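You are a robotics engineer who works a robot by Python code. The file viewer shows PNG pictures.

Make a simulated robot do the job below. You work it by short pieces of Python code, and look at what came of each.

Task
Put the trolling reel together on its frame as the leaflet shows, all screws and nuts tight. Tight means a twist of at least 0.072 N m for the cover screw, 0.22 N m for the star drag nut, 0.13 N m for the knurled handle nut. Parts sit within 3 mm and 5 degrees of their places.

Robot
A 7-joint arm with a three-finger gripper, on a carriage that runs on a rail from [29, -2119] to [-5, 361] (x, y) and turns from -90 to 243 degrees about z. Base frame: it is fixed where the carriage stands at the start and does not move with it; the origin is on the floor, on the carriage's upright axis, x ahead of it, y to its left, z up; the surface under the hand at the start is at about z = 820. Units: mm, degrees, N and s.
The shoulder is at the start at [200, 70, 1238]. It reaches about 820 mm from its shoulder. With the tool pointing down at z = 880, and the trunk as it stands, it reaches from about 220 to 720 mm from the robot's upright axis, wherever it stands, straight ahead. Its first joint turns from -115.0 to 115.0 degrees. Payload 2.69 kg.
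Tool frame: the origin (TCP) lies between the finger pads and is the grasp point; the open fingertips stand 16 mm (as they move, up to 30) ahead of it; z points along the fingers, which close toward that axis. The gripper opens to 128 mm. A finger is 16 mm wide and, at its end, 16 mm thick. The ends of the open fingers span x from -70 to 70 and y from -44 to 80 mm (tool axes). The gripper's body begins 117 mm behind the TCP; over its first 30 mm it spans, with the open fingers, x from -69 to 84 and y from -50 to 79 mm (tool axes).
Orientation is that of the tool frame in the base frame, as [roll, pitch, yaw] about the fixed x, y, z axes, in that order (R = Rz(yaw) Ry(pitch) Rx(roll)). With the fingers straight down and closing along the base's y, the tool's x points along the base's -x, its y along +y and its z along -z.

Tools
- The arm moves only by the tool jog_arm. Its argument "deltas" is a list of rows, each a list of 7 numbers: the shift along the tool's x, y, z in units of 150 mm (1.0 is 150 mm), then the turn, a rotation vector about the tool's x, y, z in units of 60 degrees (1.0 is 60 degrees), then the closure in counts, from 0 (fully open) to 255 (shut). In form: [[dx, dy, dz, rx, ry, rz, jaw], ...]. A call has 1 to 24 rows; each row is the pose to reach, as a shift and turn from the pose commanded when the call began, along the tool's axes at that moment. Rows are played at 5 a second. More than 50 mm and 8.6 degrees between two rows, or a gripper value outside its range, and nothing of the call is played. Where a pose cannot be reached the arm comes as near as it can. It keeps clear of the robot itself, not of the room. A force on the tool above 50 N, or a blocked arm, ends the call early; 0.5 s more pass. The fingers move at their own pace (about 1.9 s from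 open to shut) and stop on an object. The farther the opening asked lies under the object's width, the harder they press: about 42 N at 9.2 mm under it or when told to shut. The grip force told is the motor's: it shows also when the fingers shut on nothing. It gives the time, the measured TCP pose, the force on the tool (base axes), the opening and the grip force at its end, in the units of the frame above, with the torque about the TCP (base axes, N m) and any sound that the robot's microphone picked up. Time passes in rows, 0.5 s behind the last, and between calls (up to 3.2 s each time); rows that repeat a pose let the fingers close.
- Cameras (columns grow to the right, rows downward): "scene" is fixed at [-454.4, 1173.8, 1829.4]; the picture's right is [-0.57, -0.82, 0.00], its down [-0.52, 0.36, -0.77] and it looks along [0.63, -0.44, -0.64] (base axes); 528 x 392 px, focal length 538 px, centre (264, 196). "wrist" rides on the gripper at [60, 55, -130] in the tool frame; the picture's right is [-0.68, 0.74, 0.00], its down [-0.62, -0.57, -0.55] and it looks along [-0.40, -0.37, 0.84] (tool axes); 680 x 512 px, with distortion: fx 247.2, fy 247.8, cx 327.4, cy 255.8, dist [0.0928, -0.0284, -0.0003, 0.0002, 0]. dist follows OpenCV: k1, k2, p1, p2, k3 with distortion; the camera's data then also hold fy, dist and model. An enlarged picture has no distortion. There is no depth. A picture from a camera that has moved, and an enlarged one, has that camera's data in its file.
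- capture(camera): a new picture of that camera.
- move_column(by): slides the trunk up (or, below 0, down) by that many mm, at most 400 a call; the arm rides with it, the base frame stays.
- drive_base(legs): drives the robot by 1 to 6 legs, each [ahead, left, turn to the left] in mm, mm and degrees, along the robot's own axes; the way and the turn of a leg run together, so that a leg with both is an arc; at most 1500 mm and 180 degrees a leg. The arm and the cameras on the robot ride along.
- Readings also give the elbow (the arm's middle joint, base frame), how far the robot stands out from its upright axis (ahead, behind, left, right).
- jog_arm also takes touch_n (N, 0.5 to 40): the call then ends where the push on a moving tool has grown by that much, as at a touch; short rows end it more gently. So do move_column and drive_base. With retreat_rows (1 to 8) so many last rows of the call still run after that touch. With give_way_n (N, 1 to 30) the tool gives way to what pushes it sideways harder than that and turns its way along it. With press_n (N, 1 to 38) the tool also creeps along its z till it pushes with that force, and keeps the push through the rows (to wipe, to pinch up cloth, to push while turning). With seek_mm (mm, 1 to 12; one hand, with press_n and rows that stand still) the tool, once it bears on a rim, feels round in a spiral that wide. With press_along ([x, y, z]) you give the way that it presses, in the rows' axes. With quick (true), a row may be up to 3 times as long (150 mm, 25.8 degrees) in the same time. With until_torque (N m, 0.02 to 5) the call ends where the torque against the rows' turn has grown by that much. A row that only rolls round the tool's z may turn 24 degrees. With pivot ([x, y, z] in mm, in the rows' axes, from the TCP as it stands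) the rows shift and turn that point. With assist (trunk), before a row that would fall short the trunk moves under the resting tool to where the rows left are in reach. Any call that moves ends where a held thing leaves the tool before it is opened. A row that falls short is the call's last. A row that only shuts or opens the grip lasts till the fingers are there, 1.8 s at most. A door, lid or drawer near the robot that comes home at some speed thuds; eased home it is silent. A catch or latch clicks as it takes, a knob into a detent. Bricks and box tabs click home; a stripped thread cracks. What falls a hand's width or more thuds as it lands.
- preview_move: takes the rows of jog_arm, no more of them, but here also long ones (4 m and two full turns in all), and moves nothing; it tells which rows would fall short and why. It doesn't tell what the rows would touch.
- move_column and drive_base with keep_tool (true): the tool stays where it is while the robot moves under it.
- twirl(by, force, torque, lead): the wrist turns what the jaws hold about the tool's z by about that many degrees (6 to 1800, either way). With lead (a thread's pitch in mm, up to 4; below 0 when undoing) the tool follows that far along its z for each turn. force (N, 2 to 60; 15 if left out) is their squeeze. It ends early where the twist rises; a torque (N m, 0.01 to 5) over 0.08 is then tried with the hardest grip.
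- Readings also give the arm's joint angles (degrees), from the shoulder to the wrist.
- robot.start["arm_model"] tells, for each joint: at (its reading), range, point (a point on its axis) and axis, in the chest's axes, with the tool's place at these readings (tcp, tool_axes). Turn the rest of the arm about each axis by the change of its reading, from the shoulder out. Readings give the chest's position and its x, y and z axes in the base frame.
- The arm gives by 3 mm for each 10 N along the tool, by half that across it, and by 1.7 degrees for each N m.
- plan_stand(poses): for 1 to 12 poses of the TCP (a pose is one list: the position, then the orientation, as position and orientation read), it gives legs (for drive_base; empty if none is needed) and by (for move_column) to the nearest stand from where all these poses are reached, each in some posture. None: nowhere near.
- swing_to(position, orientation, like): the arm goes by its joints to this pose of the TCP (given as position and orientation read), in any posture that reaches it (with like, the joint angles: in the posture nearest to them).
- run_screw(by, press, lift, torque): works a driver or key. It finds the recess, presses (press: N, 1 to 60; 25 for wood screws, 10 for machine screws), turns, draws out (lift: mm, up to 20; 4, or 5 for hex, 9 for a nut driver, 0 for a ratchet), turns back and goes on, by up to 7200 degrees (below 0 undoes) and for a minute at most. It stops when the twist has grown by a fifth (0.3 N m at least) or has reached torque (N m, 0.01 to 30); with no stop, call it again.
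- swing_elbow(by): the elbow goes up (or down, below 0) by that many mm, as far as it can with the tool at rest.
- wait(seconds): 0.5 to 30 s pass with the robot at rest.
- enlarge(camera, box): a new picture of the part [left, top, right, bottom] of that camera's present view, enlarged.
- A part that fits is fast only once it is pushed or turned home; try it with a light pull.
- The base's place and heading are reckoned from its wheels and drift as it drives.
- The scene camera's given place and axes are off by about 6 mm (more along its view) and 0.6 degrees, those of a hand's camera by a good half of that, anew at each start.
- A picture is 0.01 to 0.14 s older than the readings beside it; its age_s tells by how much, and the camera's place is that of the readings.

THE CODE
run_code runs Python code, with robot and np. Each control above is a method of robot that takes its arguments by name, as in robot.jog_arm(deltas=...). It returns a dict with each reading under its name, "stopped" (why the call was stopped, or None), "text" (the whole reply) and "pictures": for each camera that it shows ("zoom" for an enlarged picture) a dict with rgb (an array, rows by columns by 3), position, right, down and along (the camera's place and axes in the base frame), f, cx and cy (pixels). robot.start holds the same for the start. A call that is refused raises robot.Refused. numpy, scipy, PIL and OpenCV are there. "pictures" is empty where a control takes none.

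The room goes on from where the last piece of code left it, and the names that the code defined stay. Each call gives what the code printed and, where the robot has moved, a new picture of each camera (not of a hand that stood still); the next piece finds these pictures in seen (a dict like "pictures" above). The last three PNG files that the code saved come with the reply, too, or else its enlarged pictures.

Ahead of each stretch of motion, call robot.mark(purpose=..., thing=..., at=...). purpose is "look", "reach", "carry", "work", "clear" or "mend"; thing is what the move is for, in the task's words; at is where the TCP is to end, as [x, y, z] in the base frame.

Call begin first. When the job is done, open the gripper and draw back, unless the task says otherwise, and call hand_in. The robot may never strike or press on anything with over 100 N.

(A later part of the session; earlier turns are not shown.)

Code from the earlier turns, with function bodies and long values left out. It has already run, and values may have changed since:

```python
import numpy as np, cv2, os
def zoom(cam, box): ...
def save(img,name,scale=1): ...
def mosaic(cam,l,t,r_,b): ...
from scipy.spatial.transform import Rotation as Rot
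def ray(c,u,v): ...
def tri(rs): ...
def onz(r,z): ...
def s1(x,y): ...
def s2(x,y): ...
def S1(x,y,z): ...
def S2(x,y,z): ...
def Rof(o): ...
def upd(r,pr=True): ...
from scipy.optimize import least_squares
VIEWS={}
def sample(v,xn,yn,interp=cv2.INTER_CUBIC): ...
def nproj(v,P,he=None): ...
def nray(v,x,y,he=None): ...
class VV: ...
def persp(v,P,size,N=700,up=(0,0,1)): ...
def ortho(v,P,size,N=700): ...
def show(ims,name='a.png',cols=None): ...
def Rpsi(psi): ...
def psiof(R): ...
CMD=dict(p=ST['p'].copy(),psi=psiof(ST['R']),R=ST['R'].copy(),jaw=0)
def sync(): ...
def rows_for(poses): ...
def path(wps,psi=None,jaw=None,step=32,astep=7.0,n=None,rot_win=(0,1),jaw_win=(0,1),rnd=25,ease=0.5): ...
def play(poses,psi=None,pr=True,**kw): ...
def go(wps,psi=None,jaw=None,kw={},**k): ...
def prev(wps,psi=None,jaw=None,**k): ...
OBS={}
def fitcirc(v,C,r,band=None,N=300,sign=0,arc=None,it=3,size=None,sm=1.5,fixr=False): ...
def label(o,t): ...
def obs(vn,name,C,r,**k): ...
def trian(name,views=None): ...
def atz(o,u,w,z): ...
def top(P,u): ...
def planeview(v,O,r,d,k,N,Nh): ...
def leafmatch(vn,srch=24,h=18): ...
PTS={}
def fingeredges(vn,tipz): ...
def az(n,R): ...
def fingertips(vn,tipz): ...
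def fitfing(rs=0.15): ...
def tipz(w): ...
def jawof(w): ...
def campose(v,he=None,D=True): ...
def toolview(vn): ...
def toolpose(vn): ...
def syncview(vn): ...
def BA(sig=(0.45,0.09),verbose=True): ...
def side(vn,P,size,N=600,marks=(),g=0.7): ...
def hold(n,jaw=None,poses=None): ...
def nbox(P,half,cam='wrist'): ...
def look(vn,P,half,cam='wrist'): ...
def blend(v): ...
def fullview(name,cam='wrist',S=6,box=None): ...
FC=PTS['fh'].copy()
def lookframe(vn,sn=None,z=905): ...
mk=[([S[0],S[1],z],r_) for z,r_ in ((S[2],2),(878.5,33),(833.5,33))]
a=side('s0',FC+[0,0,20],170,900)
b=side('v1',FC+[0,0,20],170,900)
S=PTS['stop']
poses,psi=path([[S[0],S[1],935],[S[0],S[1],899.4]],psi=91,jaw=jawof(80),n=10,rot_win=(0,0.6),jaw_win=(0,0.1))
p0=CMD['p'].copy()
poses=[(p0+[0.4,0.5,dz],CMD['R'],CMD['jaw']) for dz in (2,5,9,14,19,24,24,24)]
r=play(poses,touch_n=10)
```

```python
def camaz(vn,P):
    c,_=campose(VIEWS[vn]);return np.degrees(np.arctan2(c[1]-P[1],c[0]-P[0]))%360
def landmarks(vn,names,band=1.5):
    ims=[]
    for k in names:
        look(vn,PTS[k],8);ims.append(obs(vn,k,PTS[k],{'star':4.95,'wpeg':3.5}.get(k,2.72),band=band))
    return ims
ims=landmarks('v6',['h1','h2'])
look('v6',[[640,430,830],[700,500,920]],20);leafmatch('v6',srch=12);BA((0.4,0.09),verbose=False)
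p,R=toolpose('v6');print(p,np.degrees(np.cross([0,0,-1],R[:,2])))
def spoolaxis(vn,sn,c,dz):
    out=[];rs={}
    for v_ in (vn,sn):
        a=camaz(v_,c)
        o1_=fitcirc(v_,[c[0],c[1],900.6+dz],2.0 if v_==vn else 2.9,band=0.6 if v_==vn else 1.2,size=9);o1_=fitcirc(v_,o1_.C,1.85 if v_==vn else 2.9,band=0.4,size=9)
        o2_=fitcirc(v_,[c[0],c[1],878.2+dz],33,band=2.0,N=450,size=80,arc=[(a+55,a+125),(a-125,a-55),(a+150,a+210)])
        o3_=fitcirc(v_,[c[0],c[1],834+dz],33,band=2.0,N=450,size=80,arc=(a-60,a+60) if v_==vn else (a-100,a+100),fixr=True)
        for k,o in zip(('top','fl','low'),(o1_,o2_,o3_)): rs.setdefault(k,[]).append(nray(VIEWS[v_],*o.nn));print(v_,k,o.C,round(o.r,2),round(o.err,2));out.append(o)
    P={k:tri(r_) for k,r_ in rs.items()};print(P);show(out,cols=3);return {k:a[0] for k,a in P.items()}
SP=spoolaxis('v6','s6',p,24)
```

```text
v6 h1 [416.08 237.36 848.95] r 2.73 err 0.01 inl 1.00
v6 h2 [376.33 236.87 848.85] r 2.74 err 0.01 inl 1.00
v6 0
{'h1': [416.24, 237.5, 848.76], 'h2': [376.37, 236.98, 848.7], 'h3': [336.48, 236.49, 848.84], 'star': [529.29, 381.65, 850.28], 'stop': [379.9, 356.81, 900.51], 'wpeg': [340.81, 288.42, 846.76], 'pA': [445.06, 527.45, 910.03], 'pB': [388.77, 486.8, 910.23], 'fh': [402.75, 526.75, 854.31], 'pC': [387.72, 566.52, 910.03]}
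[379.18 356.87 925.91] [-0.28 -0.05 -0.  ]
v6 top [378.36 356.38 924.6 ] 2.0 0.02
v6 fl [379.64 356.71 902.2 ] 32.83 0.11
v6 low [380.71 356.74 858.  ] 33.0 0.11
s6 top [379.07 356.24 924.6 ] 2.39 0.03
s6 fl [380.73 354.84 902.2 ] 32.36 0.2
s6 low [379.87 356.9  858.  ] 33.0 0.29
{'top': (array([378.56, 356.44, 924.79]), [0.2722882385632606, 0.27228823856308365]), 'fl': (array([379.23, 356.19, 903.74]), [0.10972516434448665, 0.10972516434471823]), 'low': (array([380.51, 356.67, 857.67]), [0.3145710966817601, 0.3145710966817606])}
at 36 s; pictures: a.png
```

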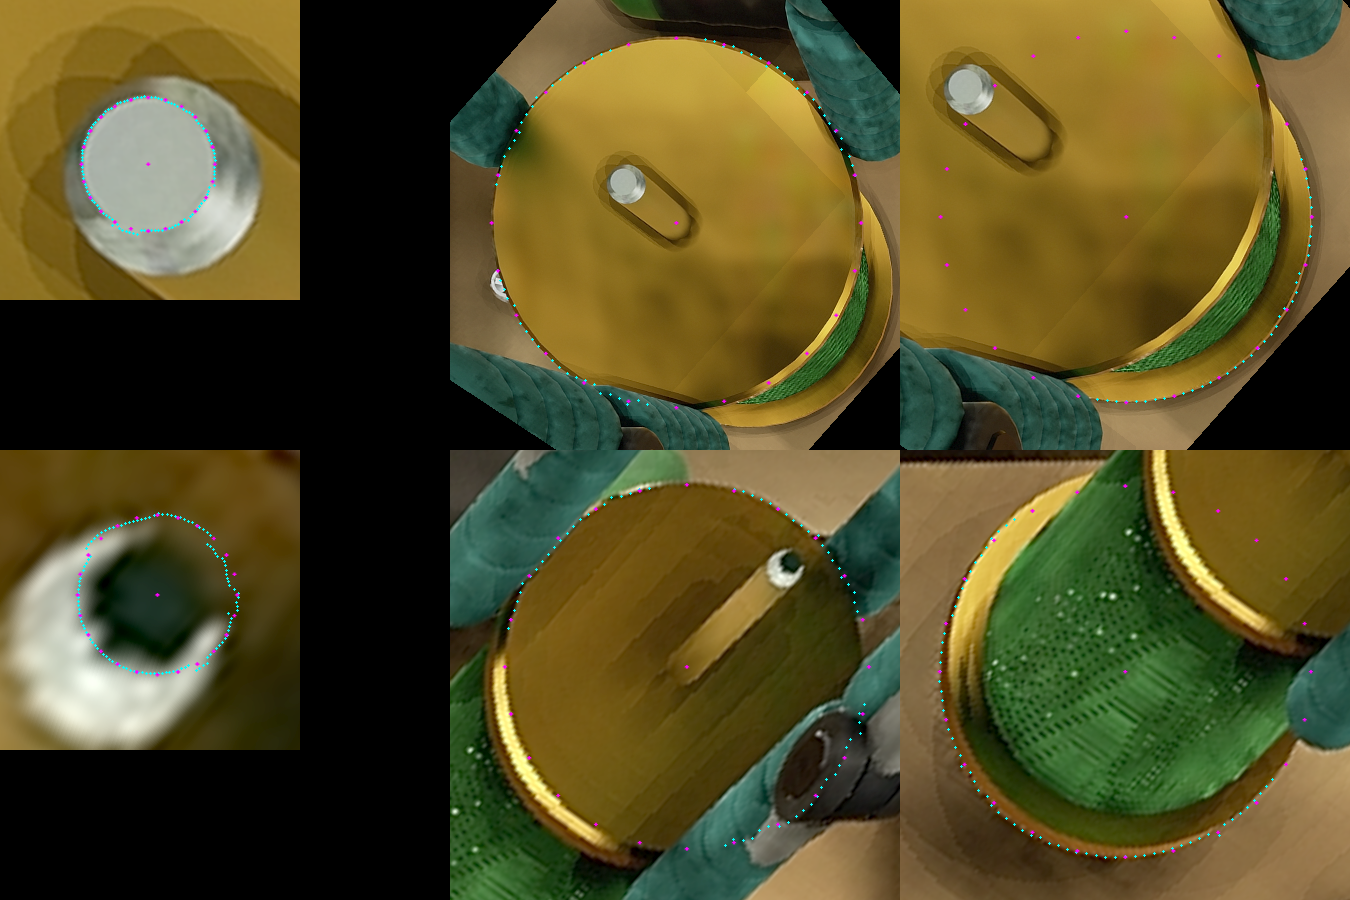

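```python
syncview('v6')
FC=PTS['fh'].copy()
d=SP['low']-SP['top'];d/=np.linalg.norm(d)
HELD=dict(d=CMD['R'].T@d,t=CMD['R'].T@(SP['low']+d*10-CMD['p']))
def align(dt,psi):
    a=Rpsi(psi)@dt;c=np.cross(a,[0,0,-1.]);return c/np.linalg.norm(c)*np.arcsin(np.linalg.norm(c))
TILT=align(HELD['d'],91);print(np.degrees(TILT),HELD)
Rt=Rot.from_rotvec(TILT).as_matrix()@Rpsi(91)
T=np.array([FC[0],FC[1],860.0])-Rt@HELD['t'];print(T)
p0=CMD['p']
r=go([[p0[0],p0[1],1018],[T[0],T[1],1018],T],psi=91,n=17,rnd=28,ease=0.8)
lookframe('v7','s7',z=905)
print(r['trunk travel left (down, up)'])
show([side('v7',[FC[0],FC[1],895],150,850),side('s7',[FC[0],FC[1],895],150,850)])
```

```text
view tool [379.18 356.87 925.91] - cmd [-1.07 -0.47 -0.49] - meas [-0.12  0.07  0.11] tilt [-0.28 -0.05] psi 90.86
[-0.48  1.62  0.  ] {'d': array([-0.01, -0.03,  1.  ]), 't': array([-0.19, -1.56, 78.24])}
[403.4  527.19 938.26]
time_s: 39.6 | position: [401.9, 526.8, 939.0] | orientation: [178.5, -0.1, -89.1] | wrist_force: [0.4, 0.6, -1.1] | torque: [-0.01, -0.01, 0.0] | gripper_width: 63.9 | grasp_force: 41.3 | joint angles: [69.2, -83.2, 45.5, 115.9, -3.0, 22.8, -54.7] | joints allow a turn about the tool's z of: [230.0, -110.0]
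  cmd [403.4  527.19 938.26] 91 meas-cmd [-1.5  -0.39  0.74] [ 0.35 -0.12 -0.11] stopped: None
[-869.0, 121.0]
at 40 s; pictures: scene, wrist, a.png
```

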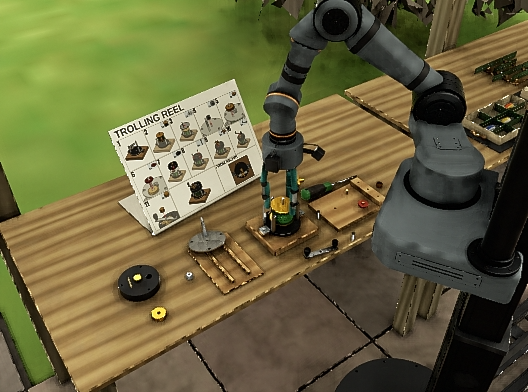

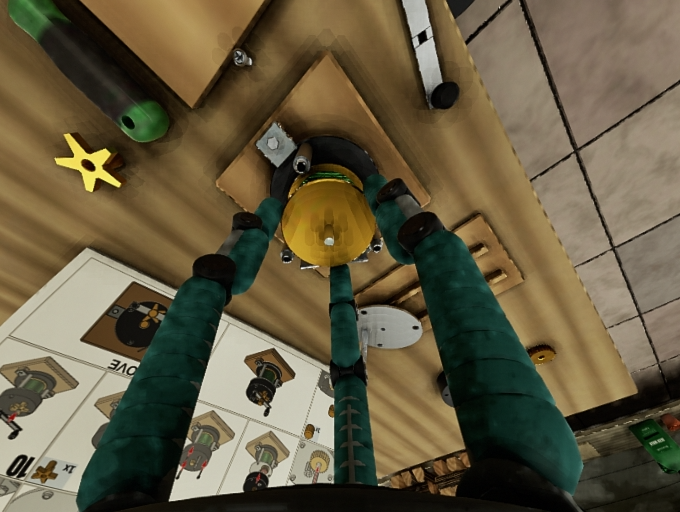

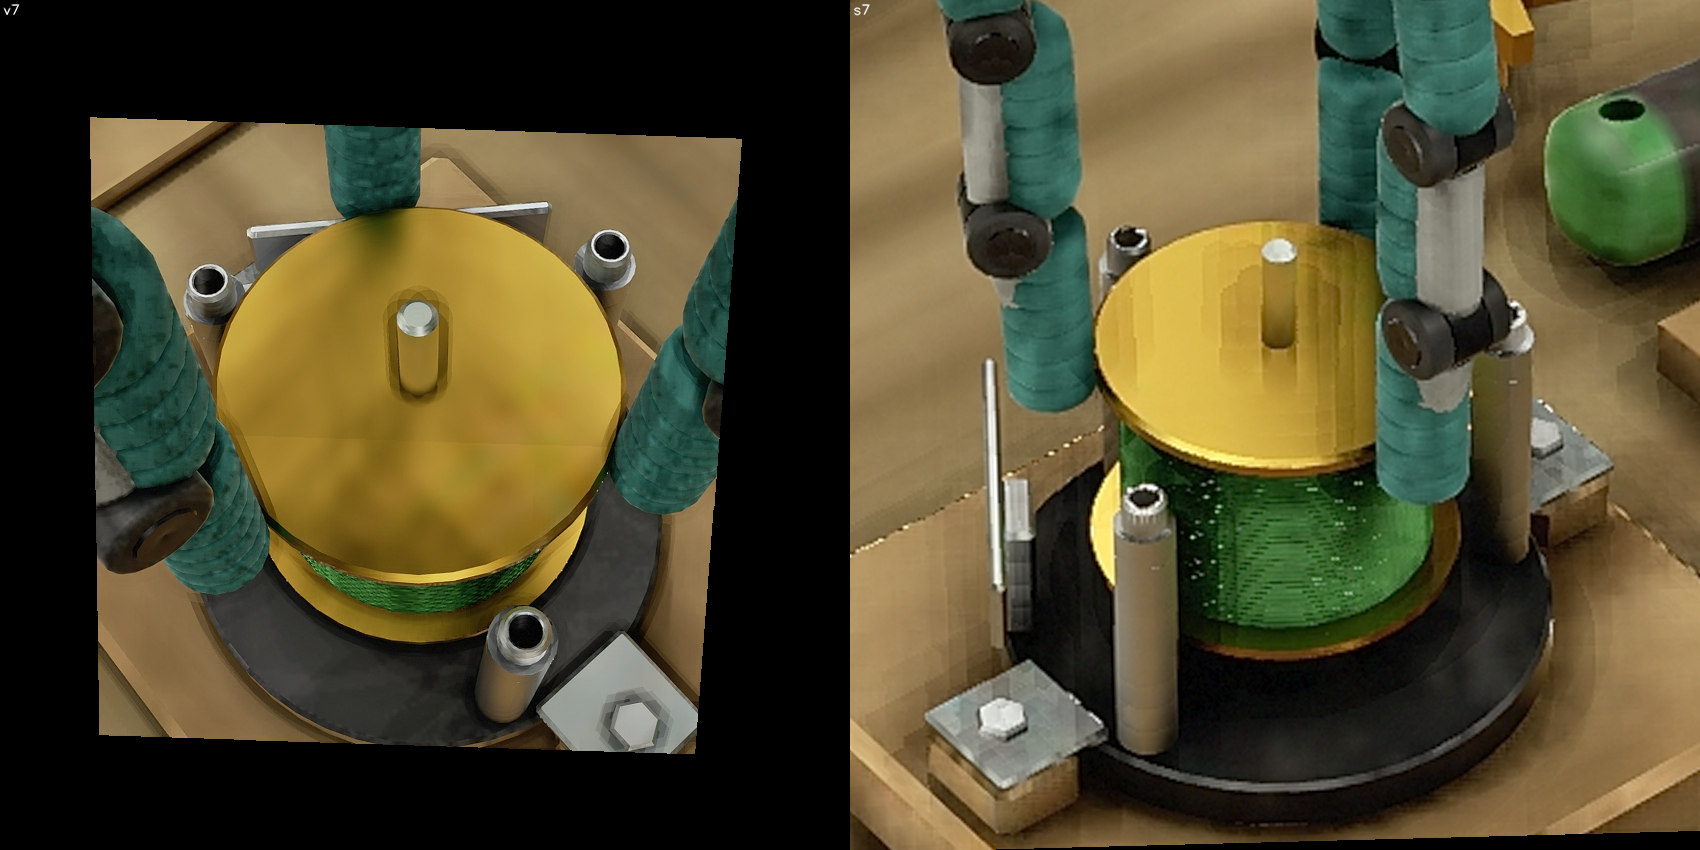

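```python
ims=landmarks('v7',['star'],band=2)
look('v7',[[640,430,830],[700,500,920],[620,600,840],[680,600,940]],20);leafmatch('v7',srch=16)
look('v7',[465,725,860],60)
BA((0.4,0.09),verbose=False)
ims=[label(ortho(VIEWS['v7'],PTS[k],12,480).gam(0.7),k) for k in('pA','pB','pC')]
for o,k in zip(ims,('pA','pB','pC')): o.circ(PTS[k],3.0,n=24)
show(ims)
```

```text
v7 star [529.3  381.25 850.28] r 5.02 err 0.01 inl 1.00
v7 4
{'h1': [416.2, 237.51, 848.88], 'h2': [376.35, 236.99, 848.81], 'h3': [336.47, 236.5, 848.95], 'star': [529.21, 381.61, 850.39], 'stop': [379.87, 356.78, 900.59], 'wpeg': [340.8, 288.41, 846.86], 'pA': [445.02, 527.38, 910.12], 'pB': [388.74, 486.74, 910.32], 'fh': [402.72, 526.68, 854.42], 'pC': [387.69, 566.45, 910.11]}
at 40 s; pictures: a.png
```

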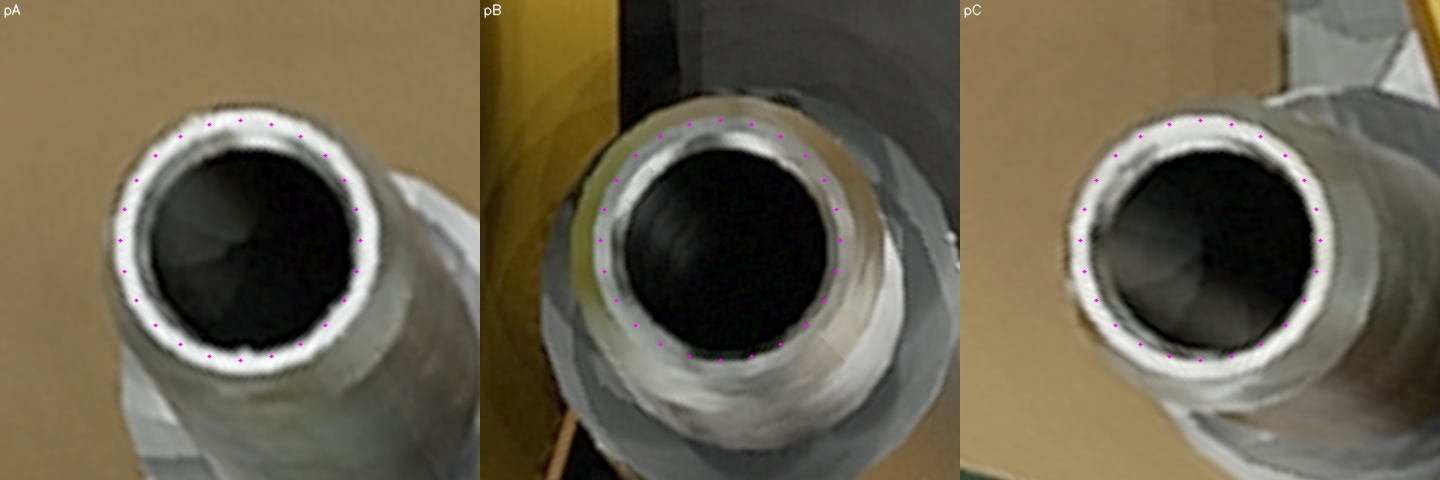

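```python
for o,k,u in zip(ims,('pA','pB','pC'),((247,240),(242,247),(243,245))): OBS[('v7',k)]=o.n(*u)
BA((0.4,0.09),verbose=False)
def circumc(a,b,c):
    A_=2*np.array([b[:2]-a[:2],c[:2]-a[:2]]);return np.linalg.solve(A_,[b[:2]@b[:2]-a[:2]@a[:2],c[:2]@c[:2]-a[:2]@a[:2]])
cc=circumc(PTS['pA'],PTS['pB'],PTS['pC']);print(cc,np.linalg.norm(PTS['pA'][:2]-cc),[np.degrees(np.arctan2(*(PTS[k][:2]-cc)[::-1])) for k in('pA','pB','pC')])
p,R=toolpose('v7');print(p,'tip by model',p+R@HELD['t'],'axis',R@HELD['d']*67)
SP=spoolaxis('v7','s7',p+R@HELD['t'],p[2]-925.9+24)
```

```text
{'h1': [416.18, 237.51, 848.91], 'h2': [376.34, 236.99, 848.85], 'h3': [336.46, 236.51, 848.99], 'star': [529.23, 381.63, 850.37], 'stop': [379.85, 356.77, 900.61], 'wpeg': [340.79, 288.4, 846.9], 'pA': [444.98, 527.23, 910.23], 'pB': [388.65, 486.72, 910.33], 'fh': [402.68, 526.62, 854.48], 'pC': [387.64, 566.37, 910.17]}
[402.61 526.73] 42.374950737133545 [np.float64(0.6763583761255605), np.float64(-109.22743311905855), np.float64(110.68360397330855)]
[402.08 527.04 938.61] tip by model [401.57 527.07 860.35] axis [  0.12   0.4  -67.  ]
v7 top [401.18 526.53 937.31] 1.99 0.01
v7 fl [401.97 527.41 914.91] 32.13 0.07
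v7 low [401.98 527.31 870.71] 33.0 0.06
s7 top [400.32 527.5  937.31] 3.13 0.05
s7 fl [403.4  526.06 914.91] 31.56 0.13
s7 low [401.46 527.29 870.71] 33.0 0.16
{'top': (array([401.37, 526.84, 936.38]), [0.1411940544925473, 0.14119405449253275]), 'fl': (array([401.77, 527.02, 916.34]), [0.25648293452129844, 0.25648293452142856]), 'low': (array([401.84, 527.23, 870.53]), [0.20587792158996873, 0.2058779215897188])}
at 40 s; pictures: a.png
```

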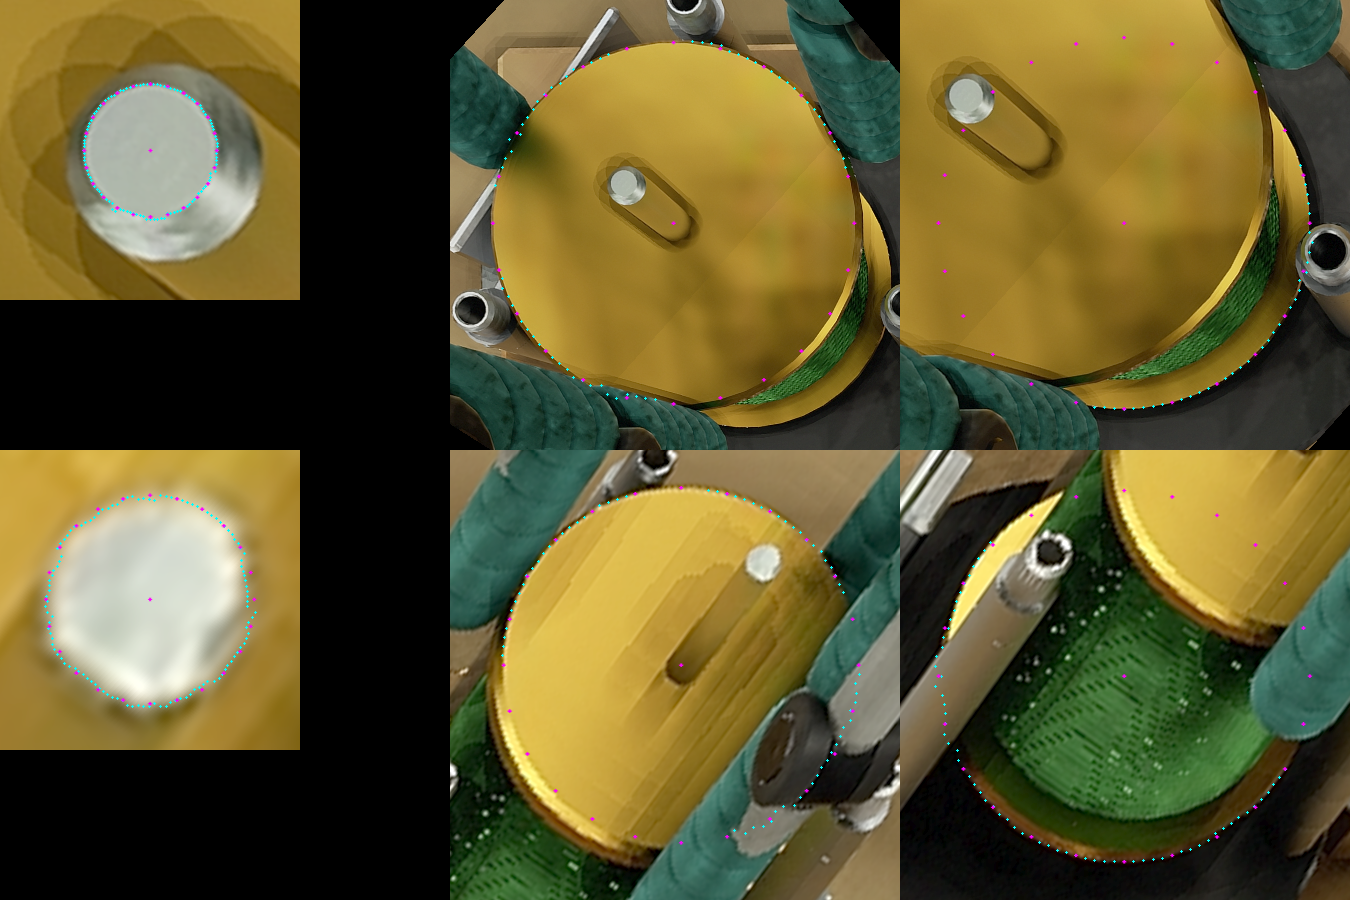

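```python
syncview('v7');FC[:2]=[402.62,526.70]
p0=CMD['p']+[0.85,-0.5,0]
poses=[(p0+[0,0,-dz],CMD['R'],CMD['jaw']) for dz in (1,2.5,4,6,8,10,12,13.5,15,16,17,18)]
r=play(poses,touch_n=8)
```

```text
view tool [402.08 527.04 938.61] - cmd [-1.32 -0.15  0.35] - meas [ 0.18  0.24 -0.39] tilt [-0.14  1.51] psi 90.88
time_s: 42.2 | position: [402.0, 525.9, 924.1] | orientation: [178.4, -0.3, -89.2] | wrist_force: [0.8, -0.1, 6.7] | torque: [-0.19, 0.09, 0.02] | gripper_width: 63.9 | grasp_force: 40.9 | joint angles: [69.1, -82.9, 48.3, 115.1, -2.4, 20.8, -54.4] | joints allow a turn about the tool's z of: [230.0, -110.0]
  cmd [402.93 526.54 920.61] 90.9 meas-cmd [-0.93 -0.64  3.49] [-0.19  0.08 -0.08] stopped: None
at 42 s; pictures: scene, wrist
```

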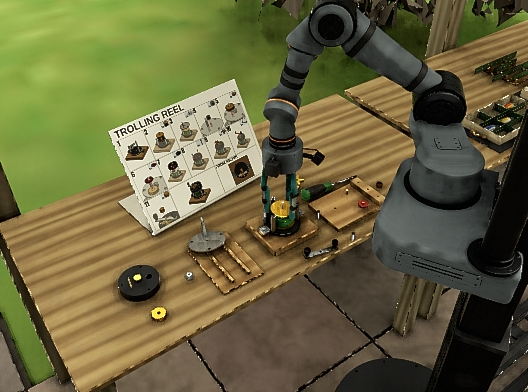

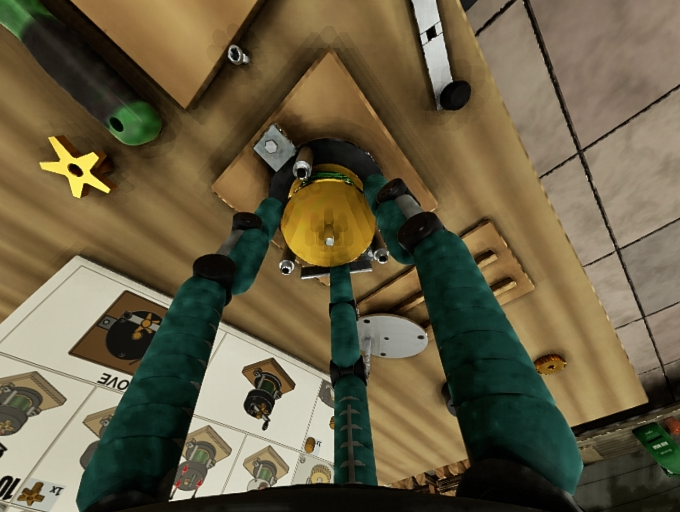

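```python
lookframe('v8','s8',z=905);look('v8',[465,725,860],60)
def pillars(vn,names=('pA','pB','pC'),band=0.5):
    out=[]
    for k in names:
        o=fitcirc(vn,PTS[k],2.55,band=1.2,sign=1,size=12);o=fitcirc(vn,o.C,2.55,band=0.4,sign=1,size=12)
        # dark bore's centre lies a little below the top: shift it
        C=onz(nray(VIEWS[vn],*o.nn),PTS[k][2]-0.3);C[2]=PTS[k][2]
        x,y=nproj(VIEWS[vn],C);OBS[(vn,k)]=(float(x),float(y));print(vn,k,C-PTS[k],round(o.r,2),round(o.err,2));out.append(label(o,k))
    return out
def pnp(vn,sig=(0.45,0.1)):
    v=VIEWS[vn];ob=[(PTS[b],n) for (a,b),n in OBS.items() if a==vn and b in PTS];P=np.array([o[0] for o in ob]);n=np.array([o[1] for o in ob])
    c0,R0=campose(v,D=False)
    def f(d):
        c=c0+d[3:];R=Rot.from_rotvec(d[:3]).as_matrix()@R0;q=(P-c)@R;dt=d[3:]+np.cross(d[:3],v['p']-c0)
        return np.r_[((q[:,:2]/q[:,2:]-n)*q[:,2:]/0.08).ravel(),d[:3]/np.radians(sig[1]),dt/sig[0]]
    s=least_squares(f,np.zeros(6),loss='soft_l1',f_scale=2,x_scale=[.001]*3+[1]*3);v['D']=s.x
    print('pnp',vn,np.degrees(s.x[:3]),s.x[3:],'res mm',s.fun[:-6]*0.08)
ims=pillars('v8')+landmarks('v8',['star'],2);pnp('v8')
SP=spoolaxis('v8','s8',FC,21.5)
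ims=[ortho(VIEWS[v_],[465,725,845],130,600).gam(.8) for v_ in ('s0','v7','v1')]
show(ims,'b.png')
```

```text
v8 pA [-0.71 -0.34  0.  ] 2.81 0.01
v8 pB [-0.99 -0.41  0.  ] 2.54 0.01
v8 pC [-0.93 -0.43  0.  ] 2.55 0.02
v8 star [528.25 380.98 850.37] r 5.02 err 0.01 inl 1.00
pnp v8 [0.01 0.01 0.06] [ 1.02  0.38 -0.13] res mm [ 0.03 -0.14 -0.03  0.02 -0.    0.08 -0.01  0.03]
v8 top [402.42 526.02 922.1 ] 1.99 0.01
v8 fl [403.   526.79 899.7 ] 32.25 0.11
v8 low [402.85 526.57 855.5 ] 33.0 0.03
s8 top [401.94 526.32 922.1 ] 3.1 0.07
s8 fl [404.51 524.84 899.7 ] 31.8 0.1
s8 low [404.52 524.73 855.5 ] 33.0 0.1
{'top': (array([402.42, 526.09, 921.75]), [0.1305105568155241, 0.13051055681550883]), 'fl': (array([402.55, 526.16, 901.64]), [0.1559502249803464, 0.15595022498022476]), 'low': (array([402.5 , 526.07, 857.6 ]), [0.17262136881123752, 0.17262136881124165])}
at 42 s; pictures: a.png, b.png
```

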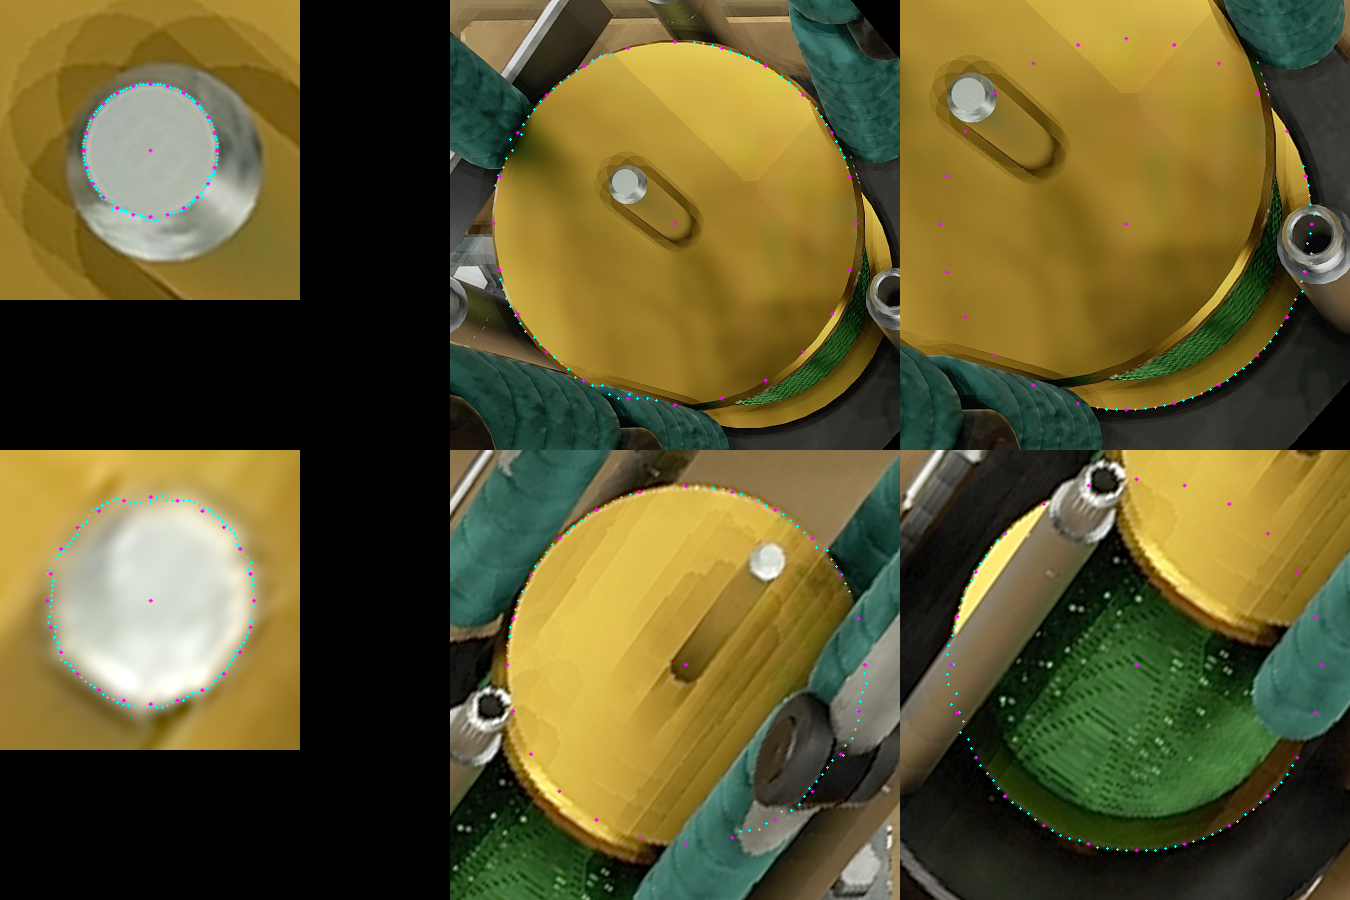

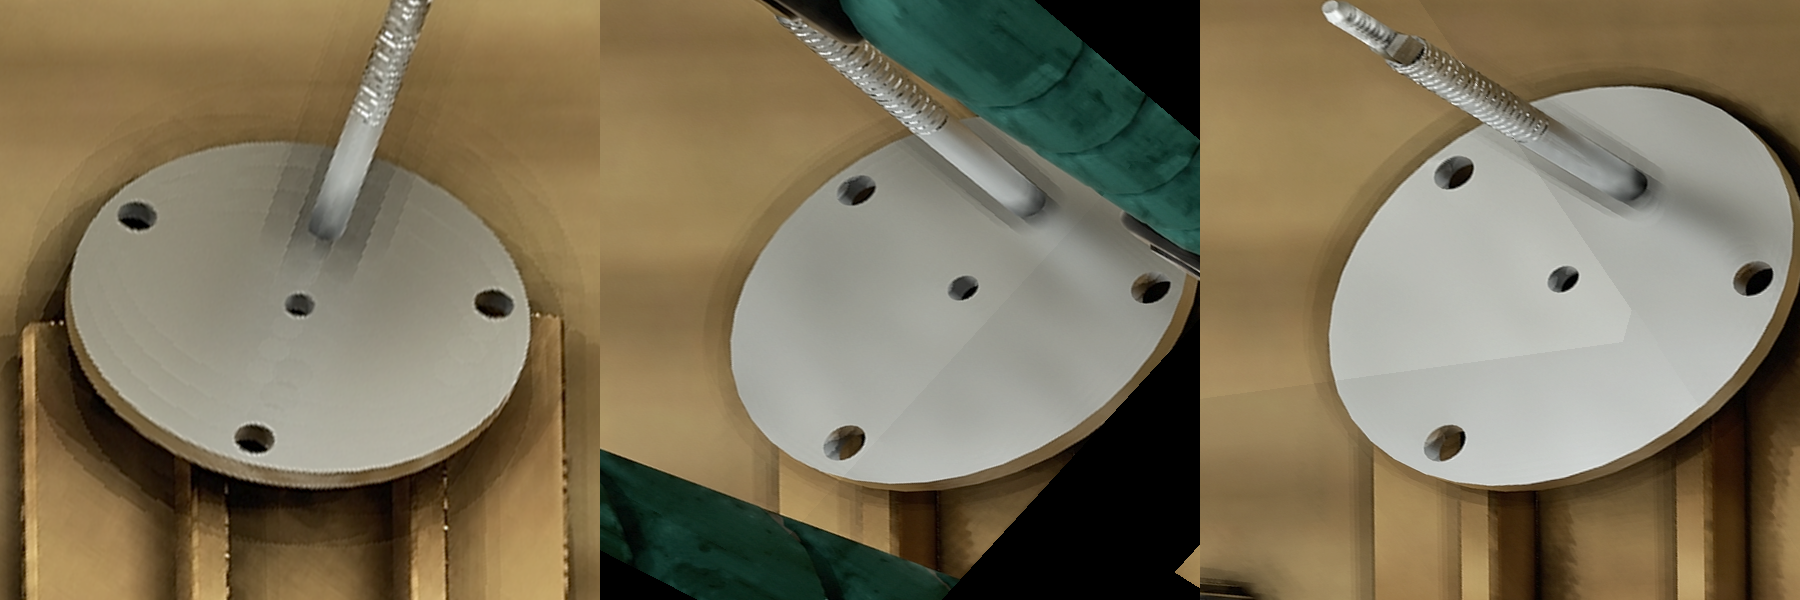

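```python
U={'q0':((299,305),(363,288),(363,279)),'qA':((253,439),(244,442),(244,442)),'q1':((137,215),(256,190),(253,172)),'q2':((493,303),(550,288),(552,278))}
Q={}
for k,us in U.items():
    Q[k],e=tri([o.ray(*u) for o,u in zip(ims,us)]);print(k,Q[k],np.round(e,2))
# pose by fitting the pillar pattern
def pol(r_,a,z=0): return np.array([r_*np.cos(np.radians(a)),r_*np.sin(np.radians(a)),z])
PM={'q0':np.zeros(3),'qA':pol(42.4,0),'q1':pol(42.4,-110),'q2':pol(42.4,110)}
def kabsch(Mo,Wd):
    a=np.array(list(Mo));b=np.array(list(Wd));R,_=Rot.align_vectors(b-b.mean(0),a-a.mean(0));R=R.as_matrix();t=b.mean(0)-R@a.mean(0);return t,R,np.linalg.norm(a@R.T+t-b,axis=1)
pt,pR,e=kabsch([PM[k] for k in Q],[Q[k] for k in Q]);print(pt,pR,e,'tilt',np.degrees(np.arccos(pR[2,2])),'dir',np.degrees(np.arctan2(pR[1,2],pR[0,2])))
ims2=[]
for vn in ('s0','v1','v8'):
    o=side(vn,pt+[0,0,15],150,600,g=0.8);o.circ(pt,49,R=pR,n=24);o.circ(pt-4*pR[:,2],49,(0,255,255),R=pR,n=24)
    for h in (0,20,40,60):o.circ(pt+pR@[-26,0,h],4,R=pR)
    ims2.append(o)
show(ims2)
rim=np.array([pt+pR@pol(49,a,-4) for a in range(0,360,15)]);print(rim[:,2].min(),rim[:,2].max())
```

```text
q0 [472.23 721.11 835.93] [0.05 0.07 0.03]
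qA [433.88 735.72 846.19] [0.05 0.07 0.11]
q1 [498.56 753.58 828.87] [0.07 0.09 0.03]
q2 [472.3  678.84 836.19] [0.16 0.24 0.1 ]
[472.28 721.16 835.99] [[-0.91 -0.33  0.26]
 [ 0.34 -0.94  0.  ]
 [ 0.24  0.09  0.97]] [0.09 0.1  0.08 0.08] tilt 14.93389498412686 dir 0.901555089212288
819.5642170432968 844.6836826475661
at 42 s; pictures: a.png
```

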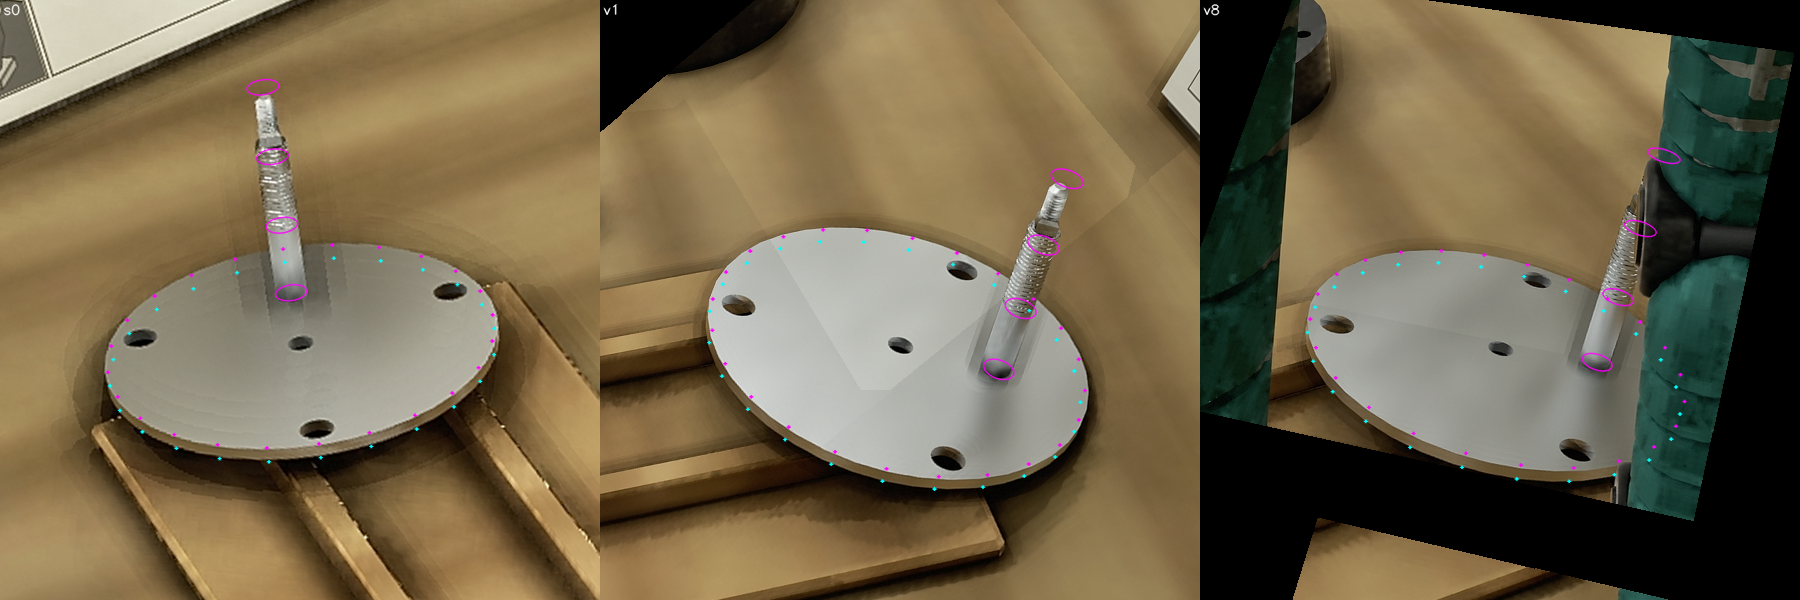

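```python
n=pR[:,2];SH=np.array([-25.5,0,0])
def tiltfor(n):
    c=np.cross([0,0,1.],n);return c/max(np.linalg.norm(c),1e-9)*np.arcsin(np.linalg.norm(c))
robot.mark(purpose='clear',thing='spool',at=[402.5,526.5,965])
p0=CMD['p'].copy()
poses=[(p0+[0,0,2.5],CMD['R'],CMD['jaw']),(p0+[0,0,2.5],CMD['R'],jawof(76))]+[(p0+[0,0,dz],CMD['R'],jawof(76)) for dz in (7,20,36,46)]
r=play(poses)
TILT=tiltfor(n);T=pt+pR@(SH+[0,0,100])
robot.mark(purpose='reach',thing='side plate',at=(pt+pR@(SH+[0,0,40])).tolist())
wp=[[425,590,975],T+n*30,T]
prev(wp,psi=49,jaw=jawof(30),n=11)
r=go(wp,psi=49,jaw=jawof(30),n=11,rnd=40,jaw_win=(0.2,0.6))
look('v9',pt+[0,0,20],65);look('s9',pt+[0,0,30],70,'scene');look('s9',[FC[0],FC[1],905],50,'scene')
show([side('v9',pt+[0,0,15],150,800),side('s9',pt+[0,0,30],150,800)])
```

```text
time_s: 44.0 | position: [403.2, 526.4, 968.4] | orientation: [178.6, -0.3, -89.1] | wrist_force: [0.1, 0.3, 0.2] | torque: [0.01, 0.0, 0.03] | gripper_width: 75.9 | grasp_force: 0.1 | joint angles: [67.9, -81.7, 40.0, 117.3, -5.1, 27.8, -55.4] | joints allow a turn about the tool's z of: [230.0, -110.0]
  cmd [402.93 526.54 966.61] 90.9 meas-cmd [ 0.27 -0.14  1.79] [-0.18 -0.12  0.02] stopped: None
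every row is in reach
time_s: 46.8 | position: [521.7, 714.3, 926.3] | orientation: [168.8, -10.4, -129.8] | wrist_force: [-0.2, -0.3, -0.1] | torque: [0.0, 0.0, -0.02] | gripper_width: 30.0 | grasp_force: 0.0 | joint angles: [21.3, -28.3, 73.3, 51.6, -13.5, 80.3, -39.0] | joints allow a turn about the tool's z of: [210.0, -130.0]
  cmd [521.2  712.82 926.47] 49 meas-cmd [ 0.5   1.48 -0.17] [-0.39  0.29  0.23] stopped: None
at 47 s; pictures: scene, wrist, a.png
```

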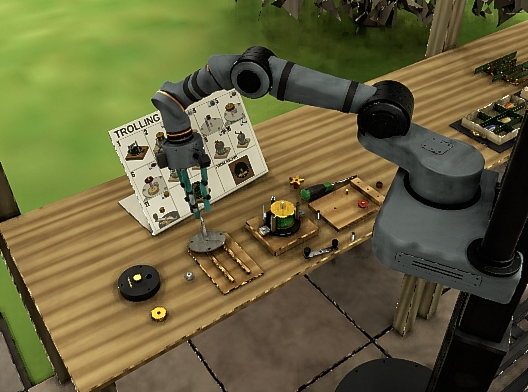

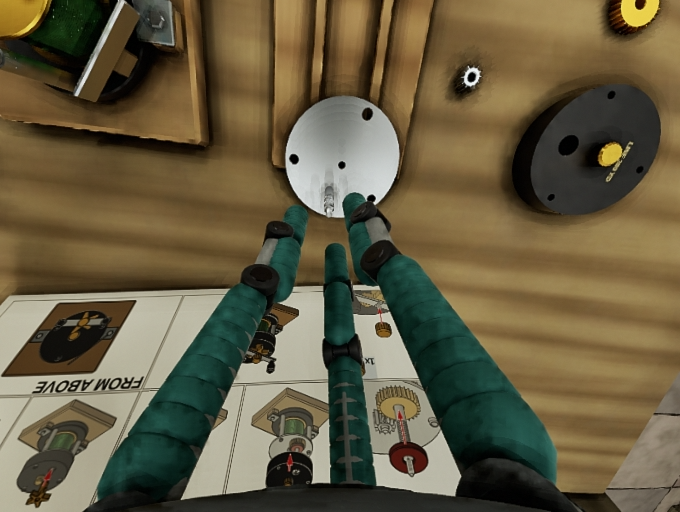

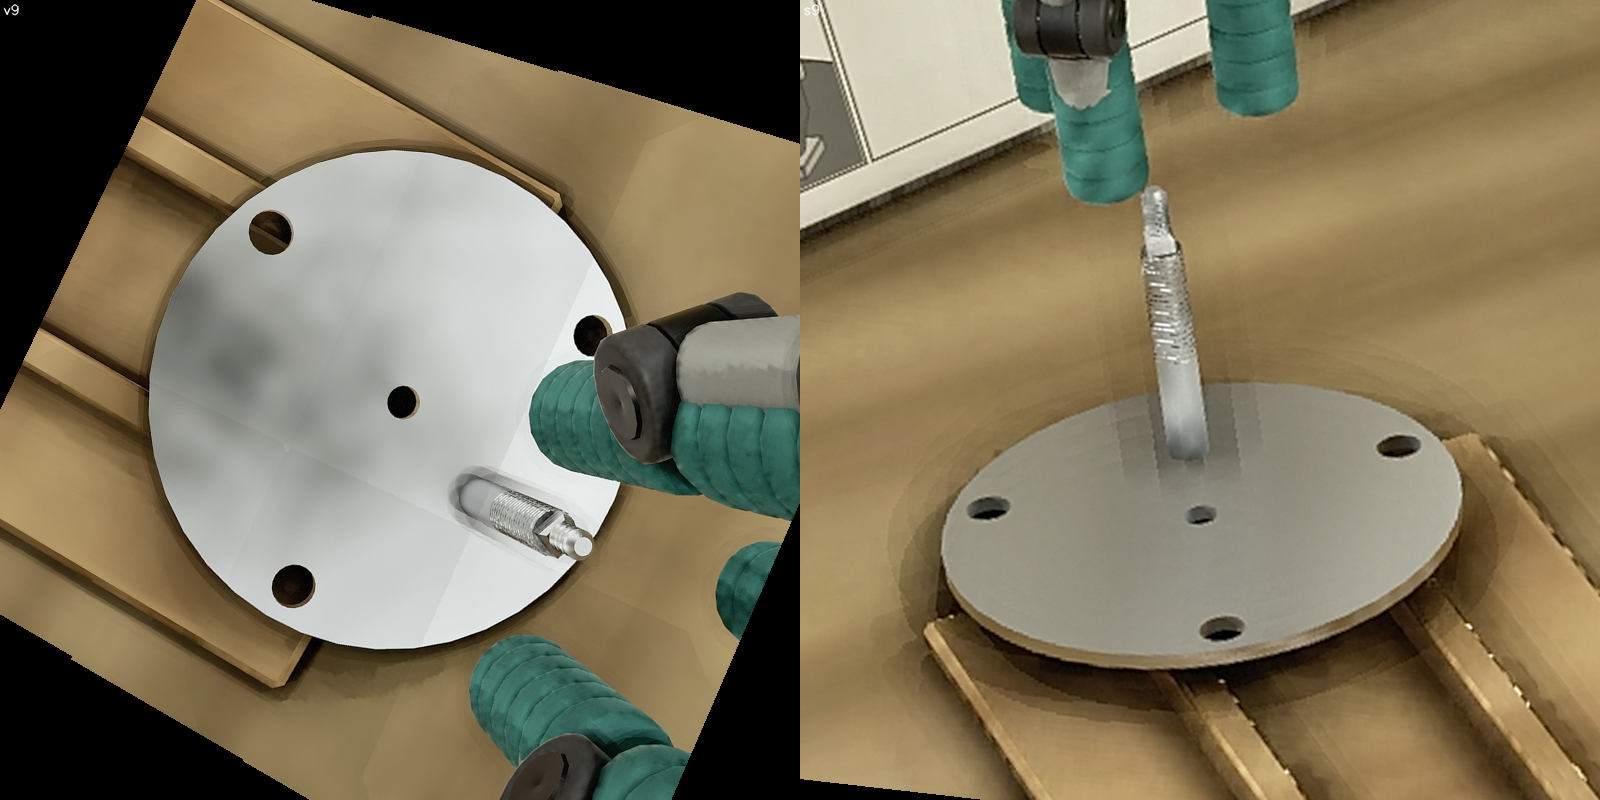

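```python
fullview('v9',box=(430,0,680,230));fullview('v9',box=(0,290,680,400))
ORI=np.eye(3)
def ortho(v,P,size,N=700,R=None):
    Rp=ORI if R is None else R
    c,R=campose(v);k=size/N;r=-Rp[:,1];d=-Rp[:,0]
    o=VV(v,R.T@np.c_[r*k,d*k,np.array(P,float)-c-(r+d)*k*N/2],N);o.P=np.array(P,float);o.k=k;o.N=N
    o.w=lambda u,w:o.P+r*k*(u-N/2)+d*k*(w-N/2)
    return o
leafmatch('v9',srch=16)
ims=[];ORI=pR
for k in PM:
    PTS[k]=pt+pR@PM[k]
    for vn in ('v9','v7','v1','s0','v8'):
        if (vn,k)==('v9','q1'): kw=dict(arc=(300,200))
        else: kw={}
        o=fitcirc(vn,PTS[k],3.3 if k=='q0' else 4.3,band=1.0,N=240,sign=1,**kw);label(o,'%s %s %.2f %.2f'%(vn,k,o.r,o.err));o.key=(vn,k);ims.append(o)
ORI=np.eye(3);show(ims,cols=5)
```

```text
v9 10
at 47 s; pictures: a.png
```

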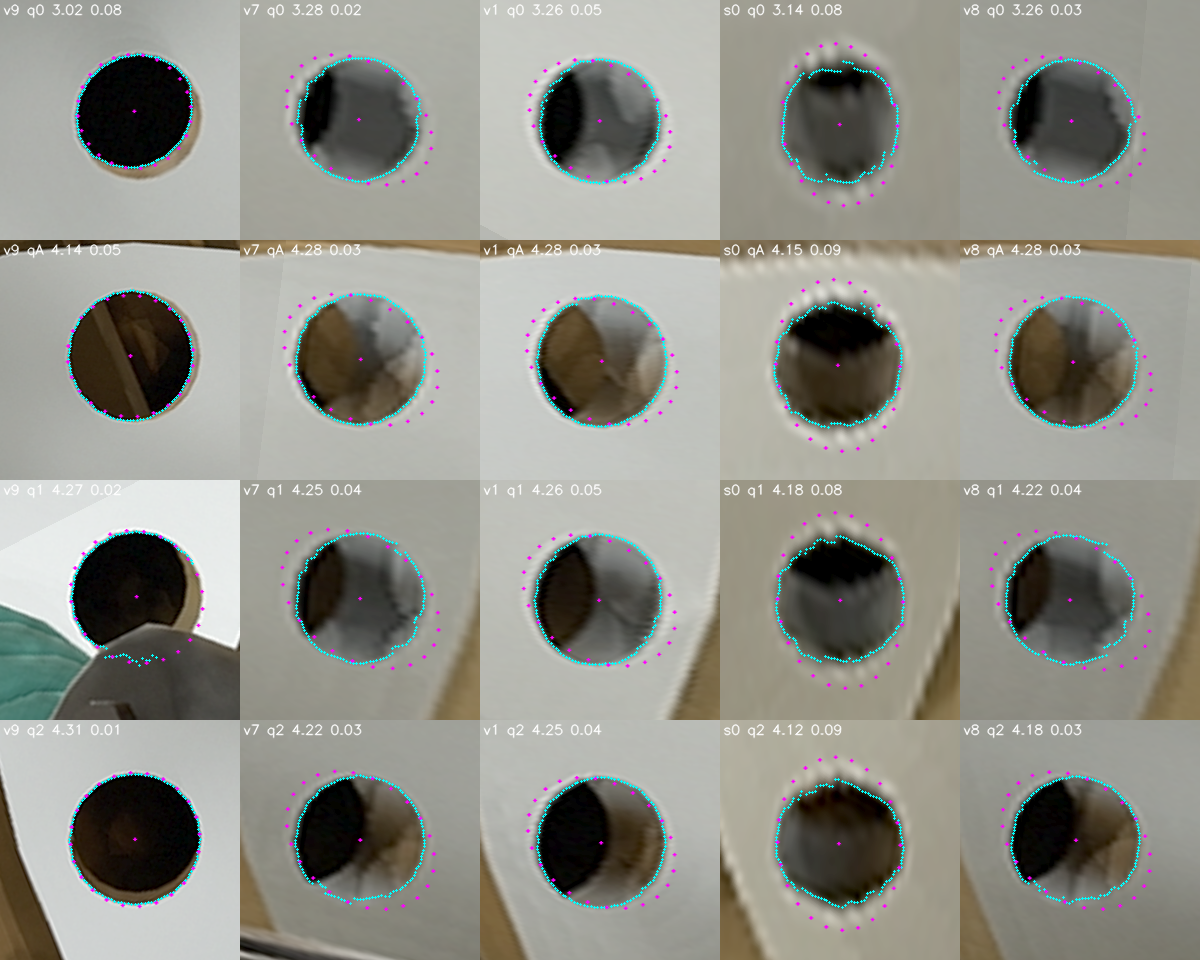

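```python
for o in ims: OBS[o.key]=o.nn
OBS[('v9','q0')]=ims[0].n(139,116);OBS[('v9','qA')]=ims[5].n(134,116);OBS[('v9','q1')]=ims[10].n(137,117)
BA((0.45,0.1))
pt,pR,e=kabsch([PM[k] for k in PM],[PTS[k] for k in PM]);print(pt,pR,e)
ims=[label(ortho(VIEWS[vn],pt+pR@(SH+[0,0,57]),16,400,R=pR).gam(1.5),vn) for vn in ('v9','v1','s0')]
for o in ims:o.draw(o.P)
o=ortho(VIEWS['v9'],pt+pR@(SH+[0,0,47]),16,400,R=pR).gam(1.5);o.draw(o.P);ims.append(o)
show(ims)
```

```text
v8 8 med px 0.32 (array([ 0.07, -0.02,  0.07]), array([ 0.77,  0.38, -0.14])) []
  v3 6 med px 0.19 (array([-0.03,  0.01,  0.01]), array([-0.19,  0.1 ,  0.23])) []
  v6 2 med px 0.13 (array([0.01, 0.01, 0.05]), array([-0.21,  0.15,  0.31])) []
  s0 54 med px 0.09  []
  v1 40 med px 0.08 (array([ 0.05, -0.09,  0.1 ]), array([-0.2 , -0.12,  0.14])) []
  v2 11 med px 0.20 (array([ 0.01,  0.  , -0.09]), array([-0.5 , -0.7 ,  0.25])) []
  v0 24 med px 0.09 (array([-0.05,  0.02,  0.04]), array([-0.11,  0.08,  0.28])) []
  v7 12 med px 0.19 (array([0.01, 0.05, 0.04]), array([ 0.18,  0.33, -0.11])) []
  v4 4 med px 0.07 (array([ 0.05, -0.  , -0.05]), array([ 0.28,  0.25, -0.7 ])) []
  v9 14 med px 0.05 (array([-0.02,  0.05,  0.01]), array([-0.02, -0.47, -0.28])) []
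{'h1': [416.16, 237.45, 848.63], 'h2': [376.26, 236.92, 848.55], 'h3': [336.34, 236.43, 848.68], 'star': [529.32, 381.77, 850.09], 'stop': [379.76, 356.83, 900.43], 'wpeg': [340.67, 288.39, 846.63], 'pA': [444.97, 527.52, 910.11], 'pB': [388.53, 486.94, 910.12], 'fh': [402.58, 526.9, 854.24], 'pC': [387.5, 566.68, 910.0], 'q0': [472.23, 721.62, 835.81], 'qA': [433.69, 736.08, 846.13], 'q1': [498.58, 754.15, 828.61], 'q2': [472.3, 679.17, 836.0]}
[472.24 721.61 835.82] [[-0.91 -0.33  0.26]
 [ 0.34 -0.94  0.  ]
 [ 0.24  0.09  0.97]] [0.02 0.06 0.08 0.04]
at 47 s; pictures: a.png
```

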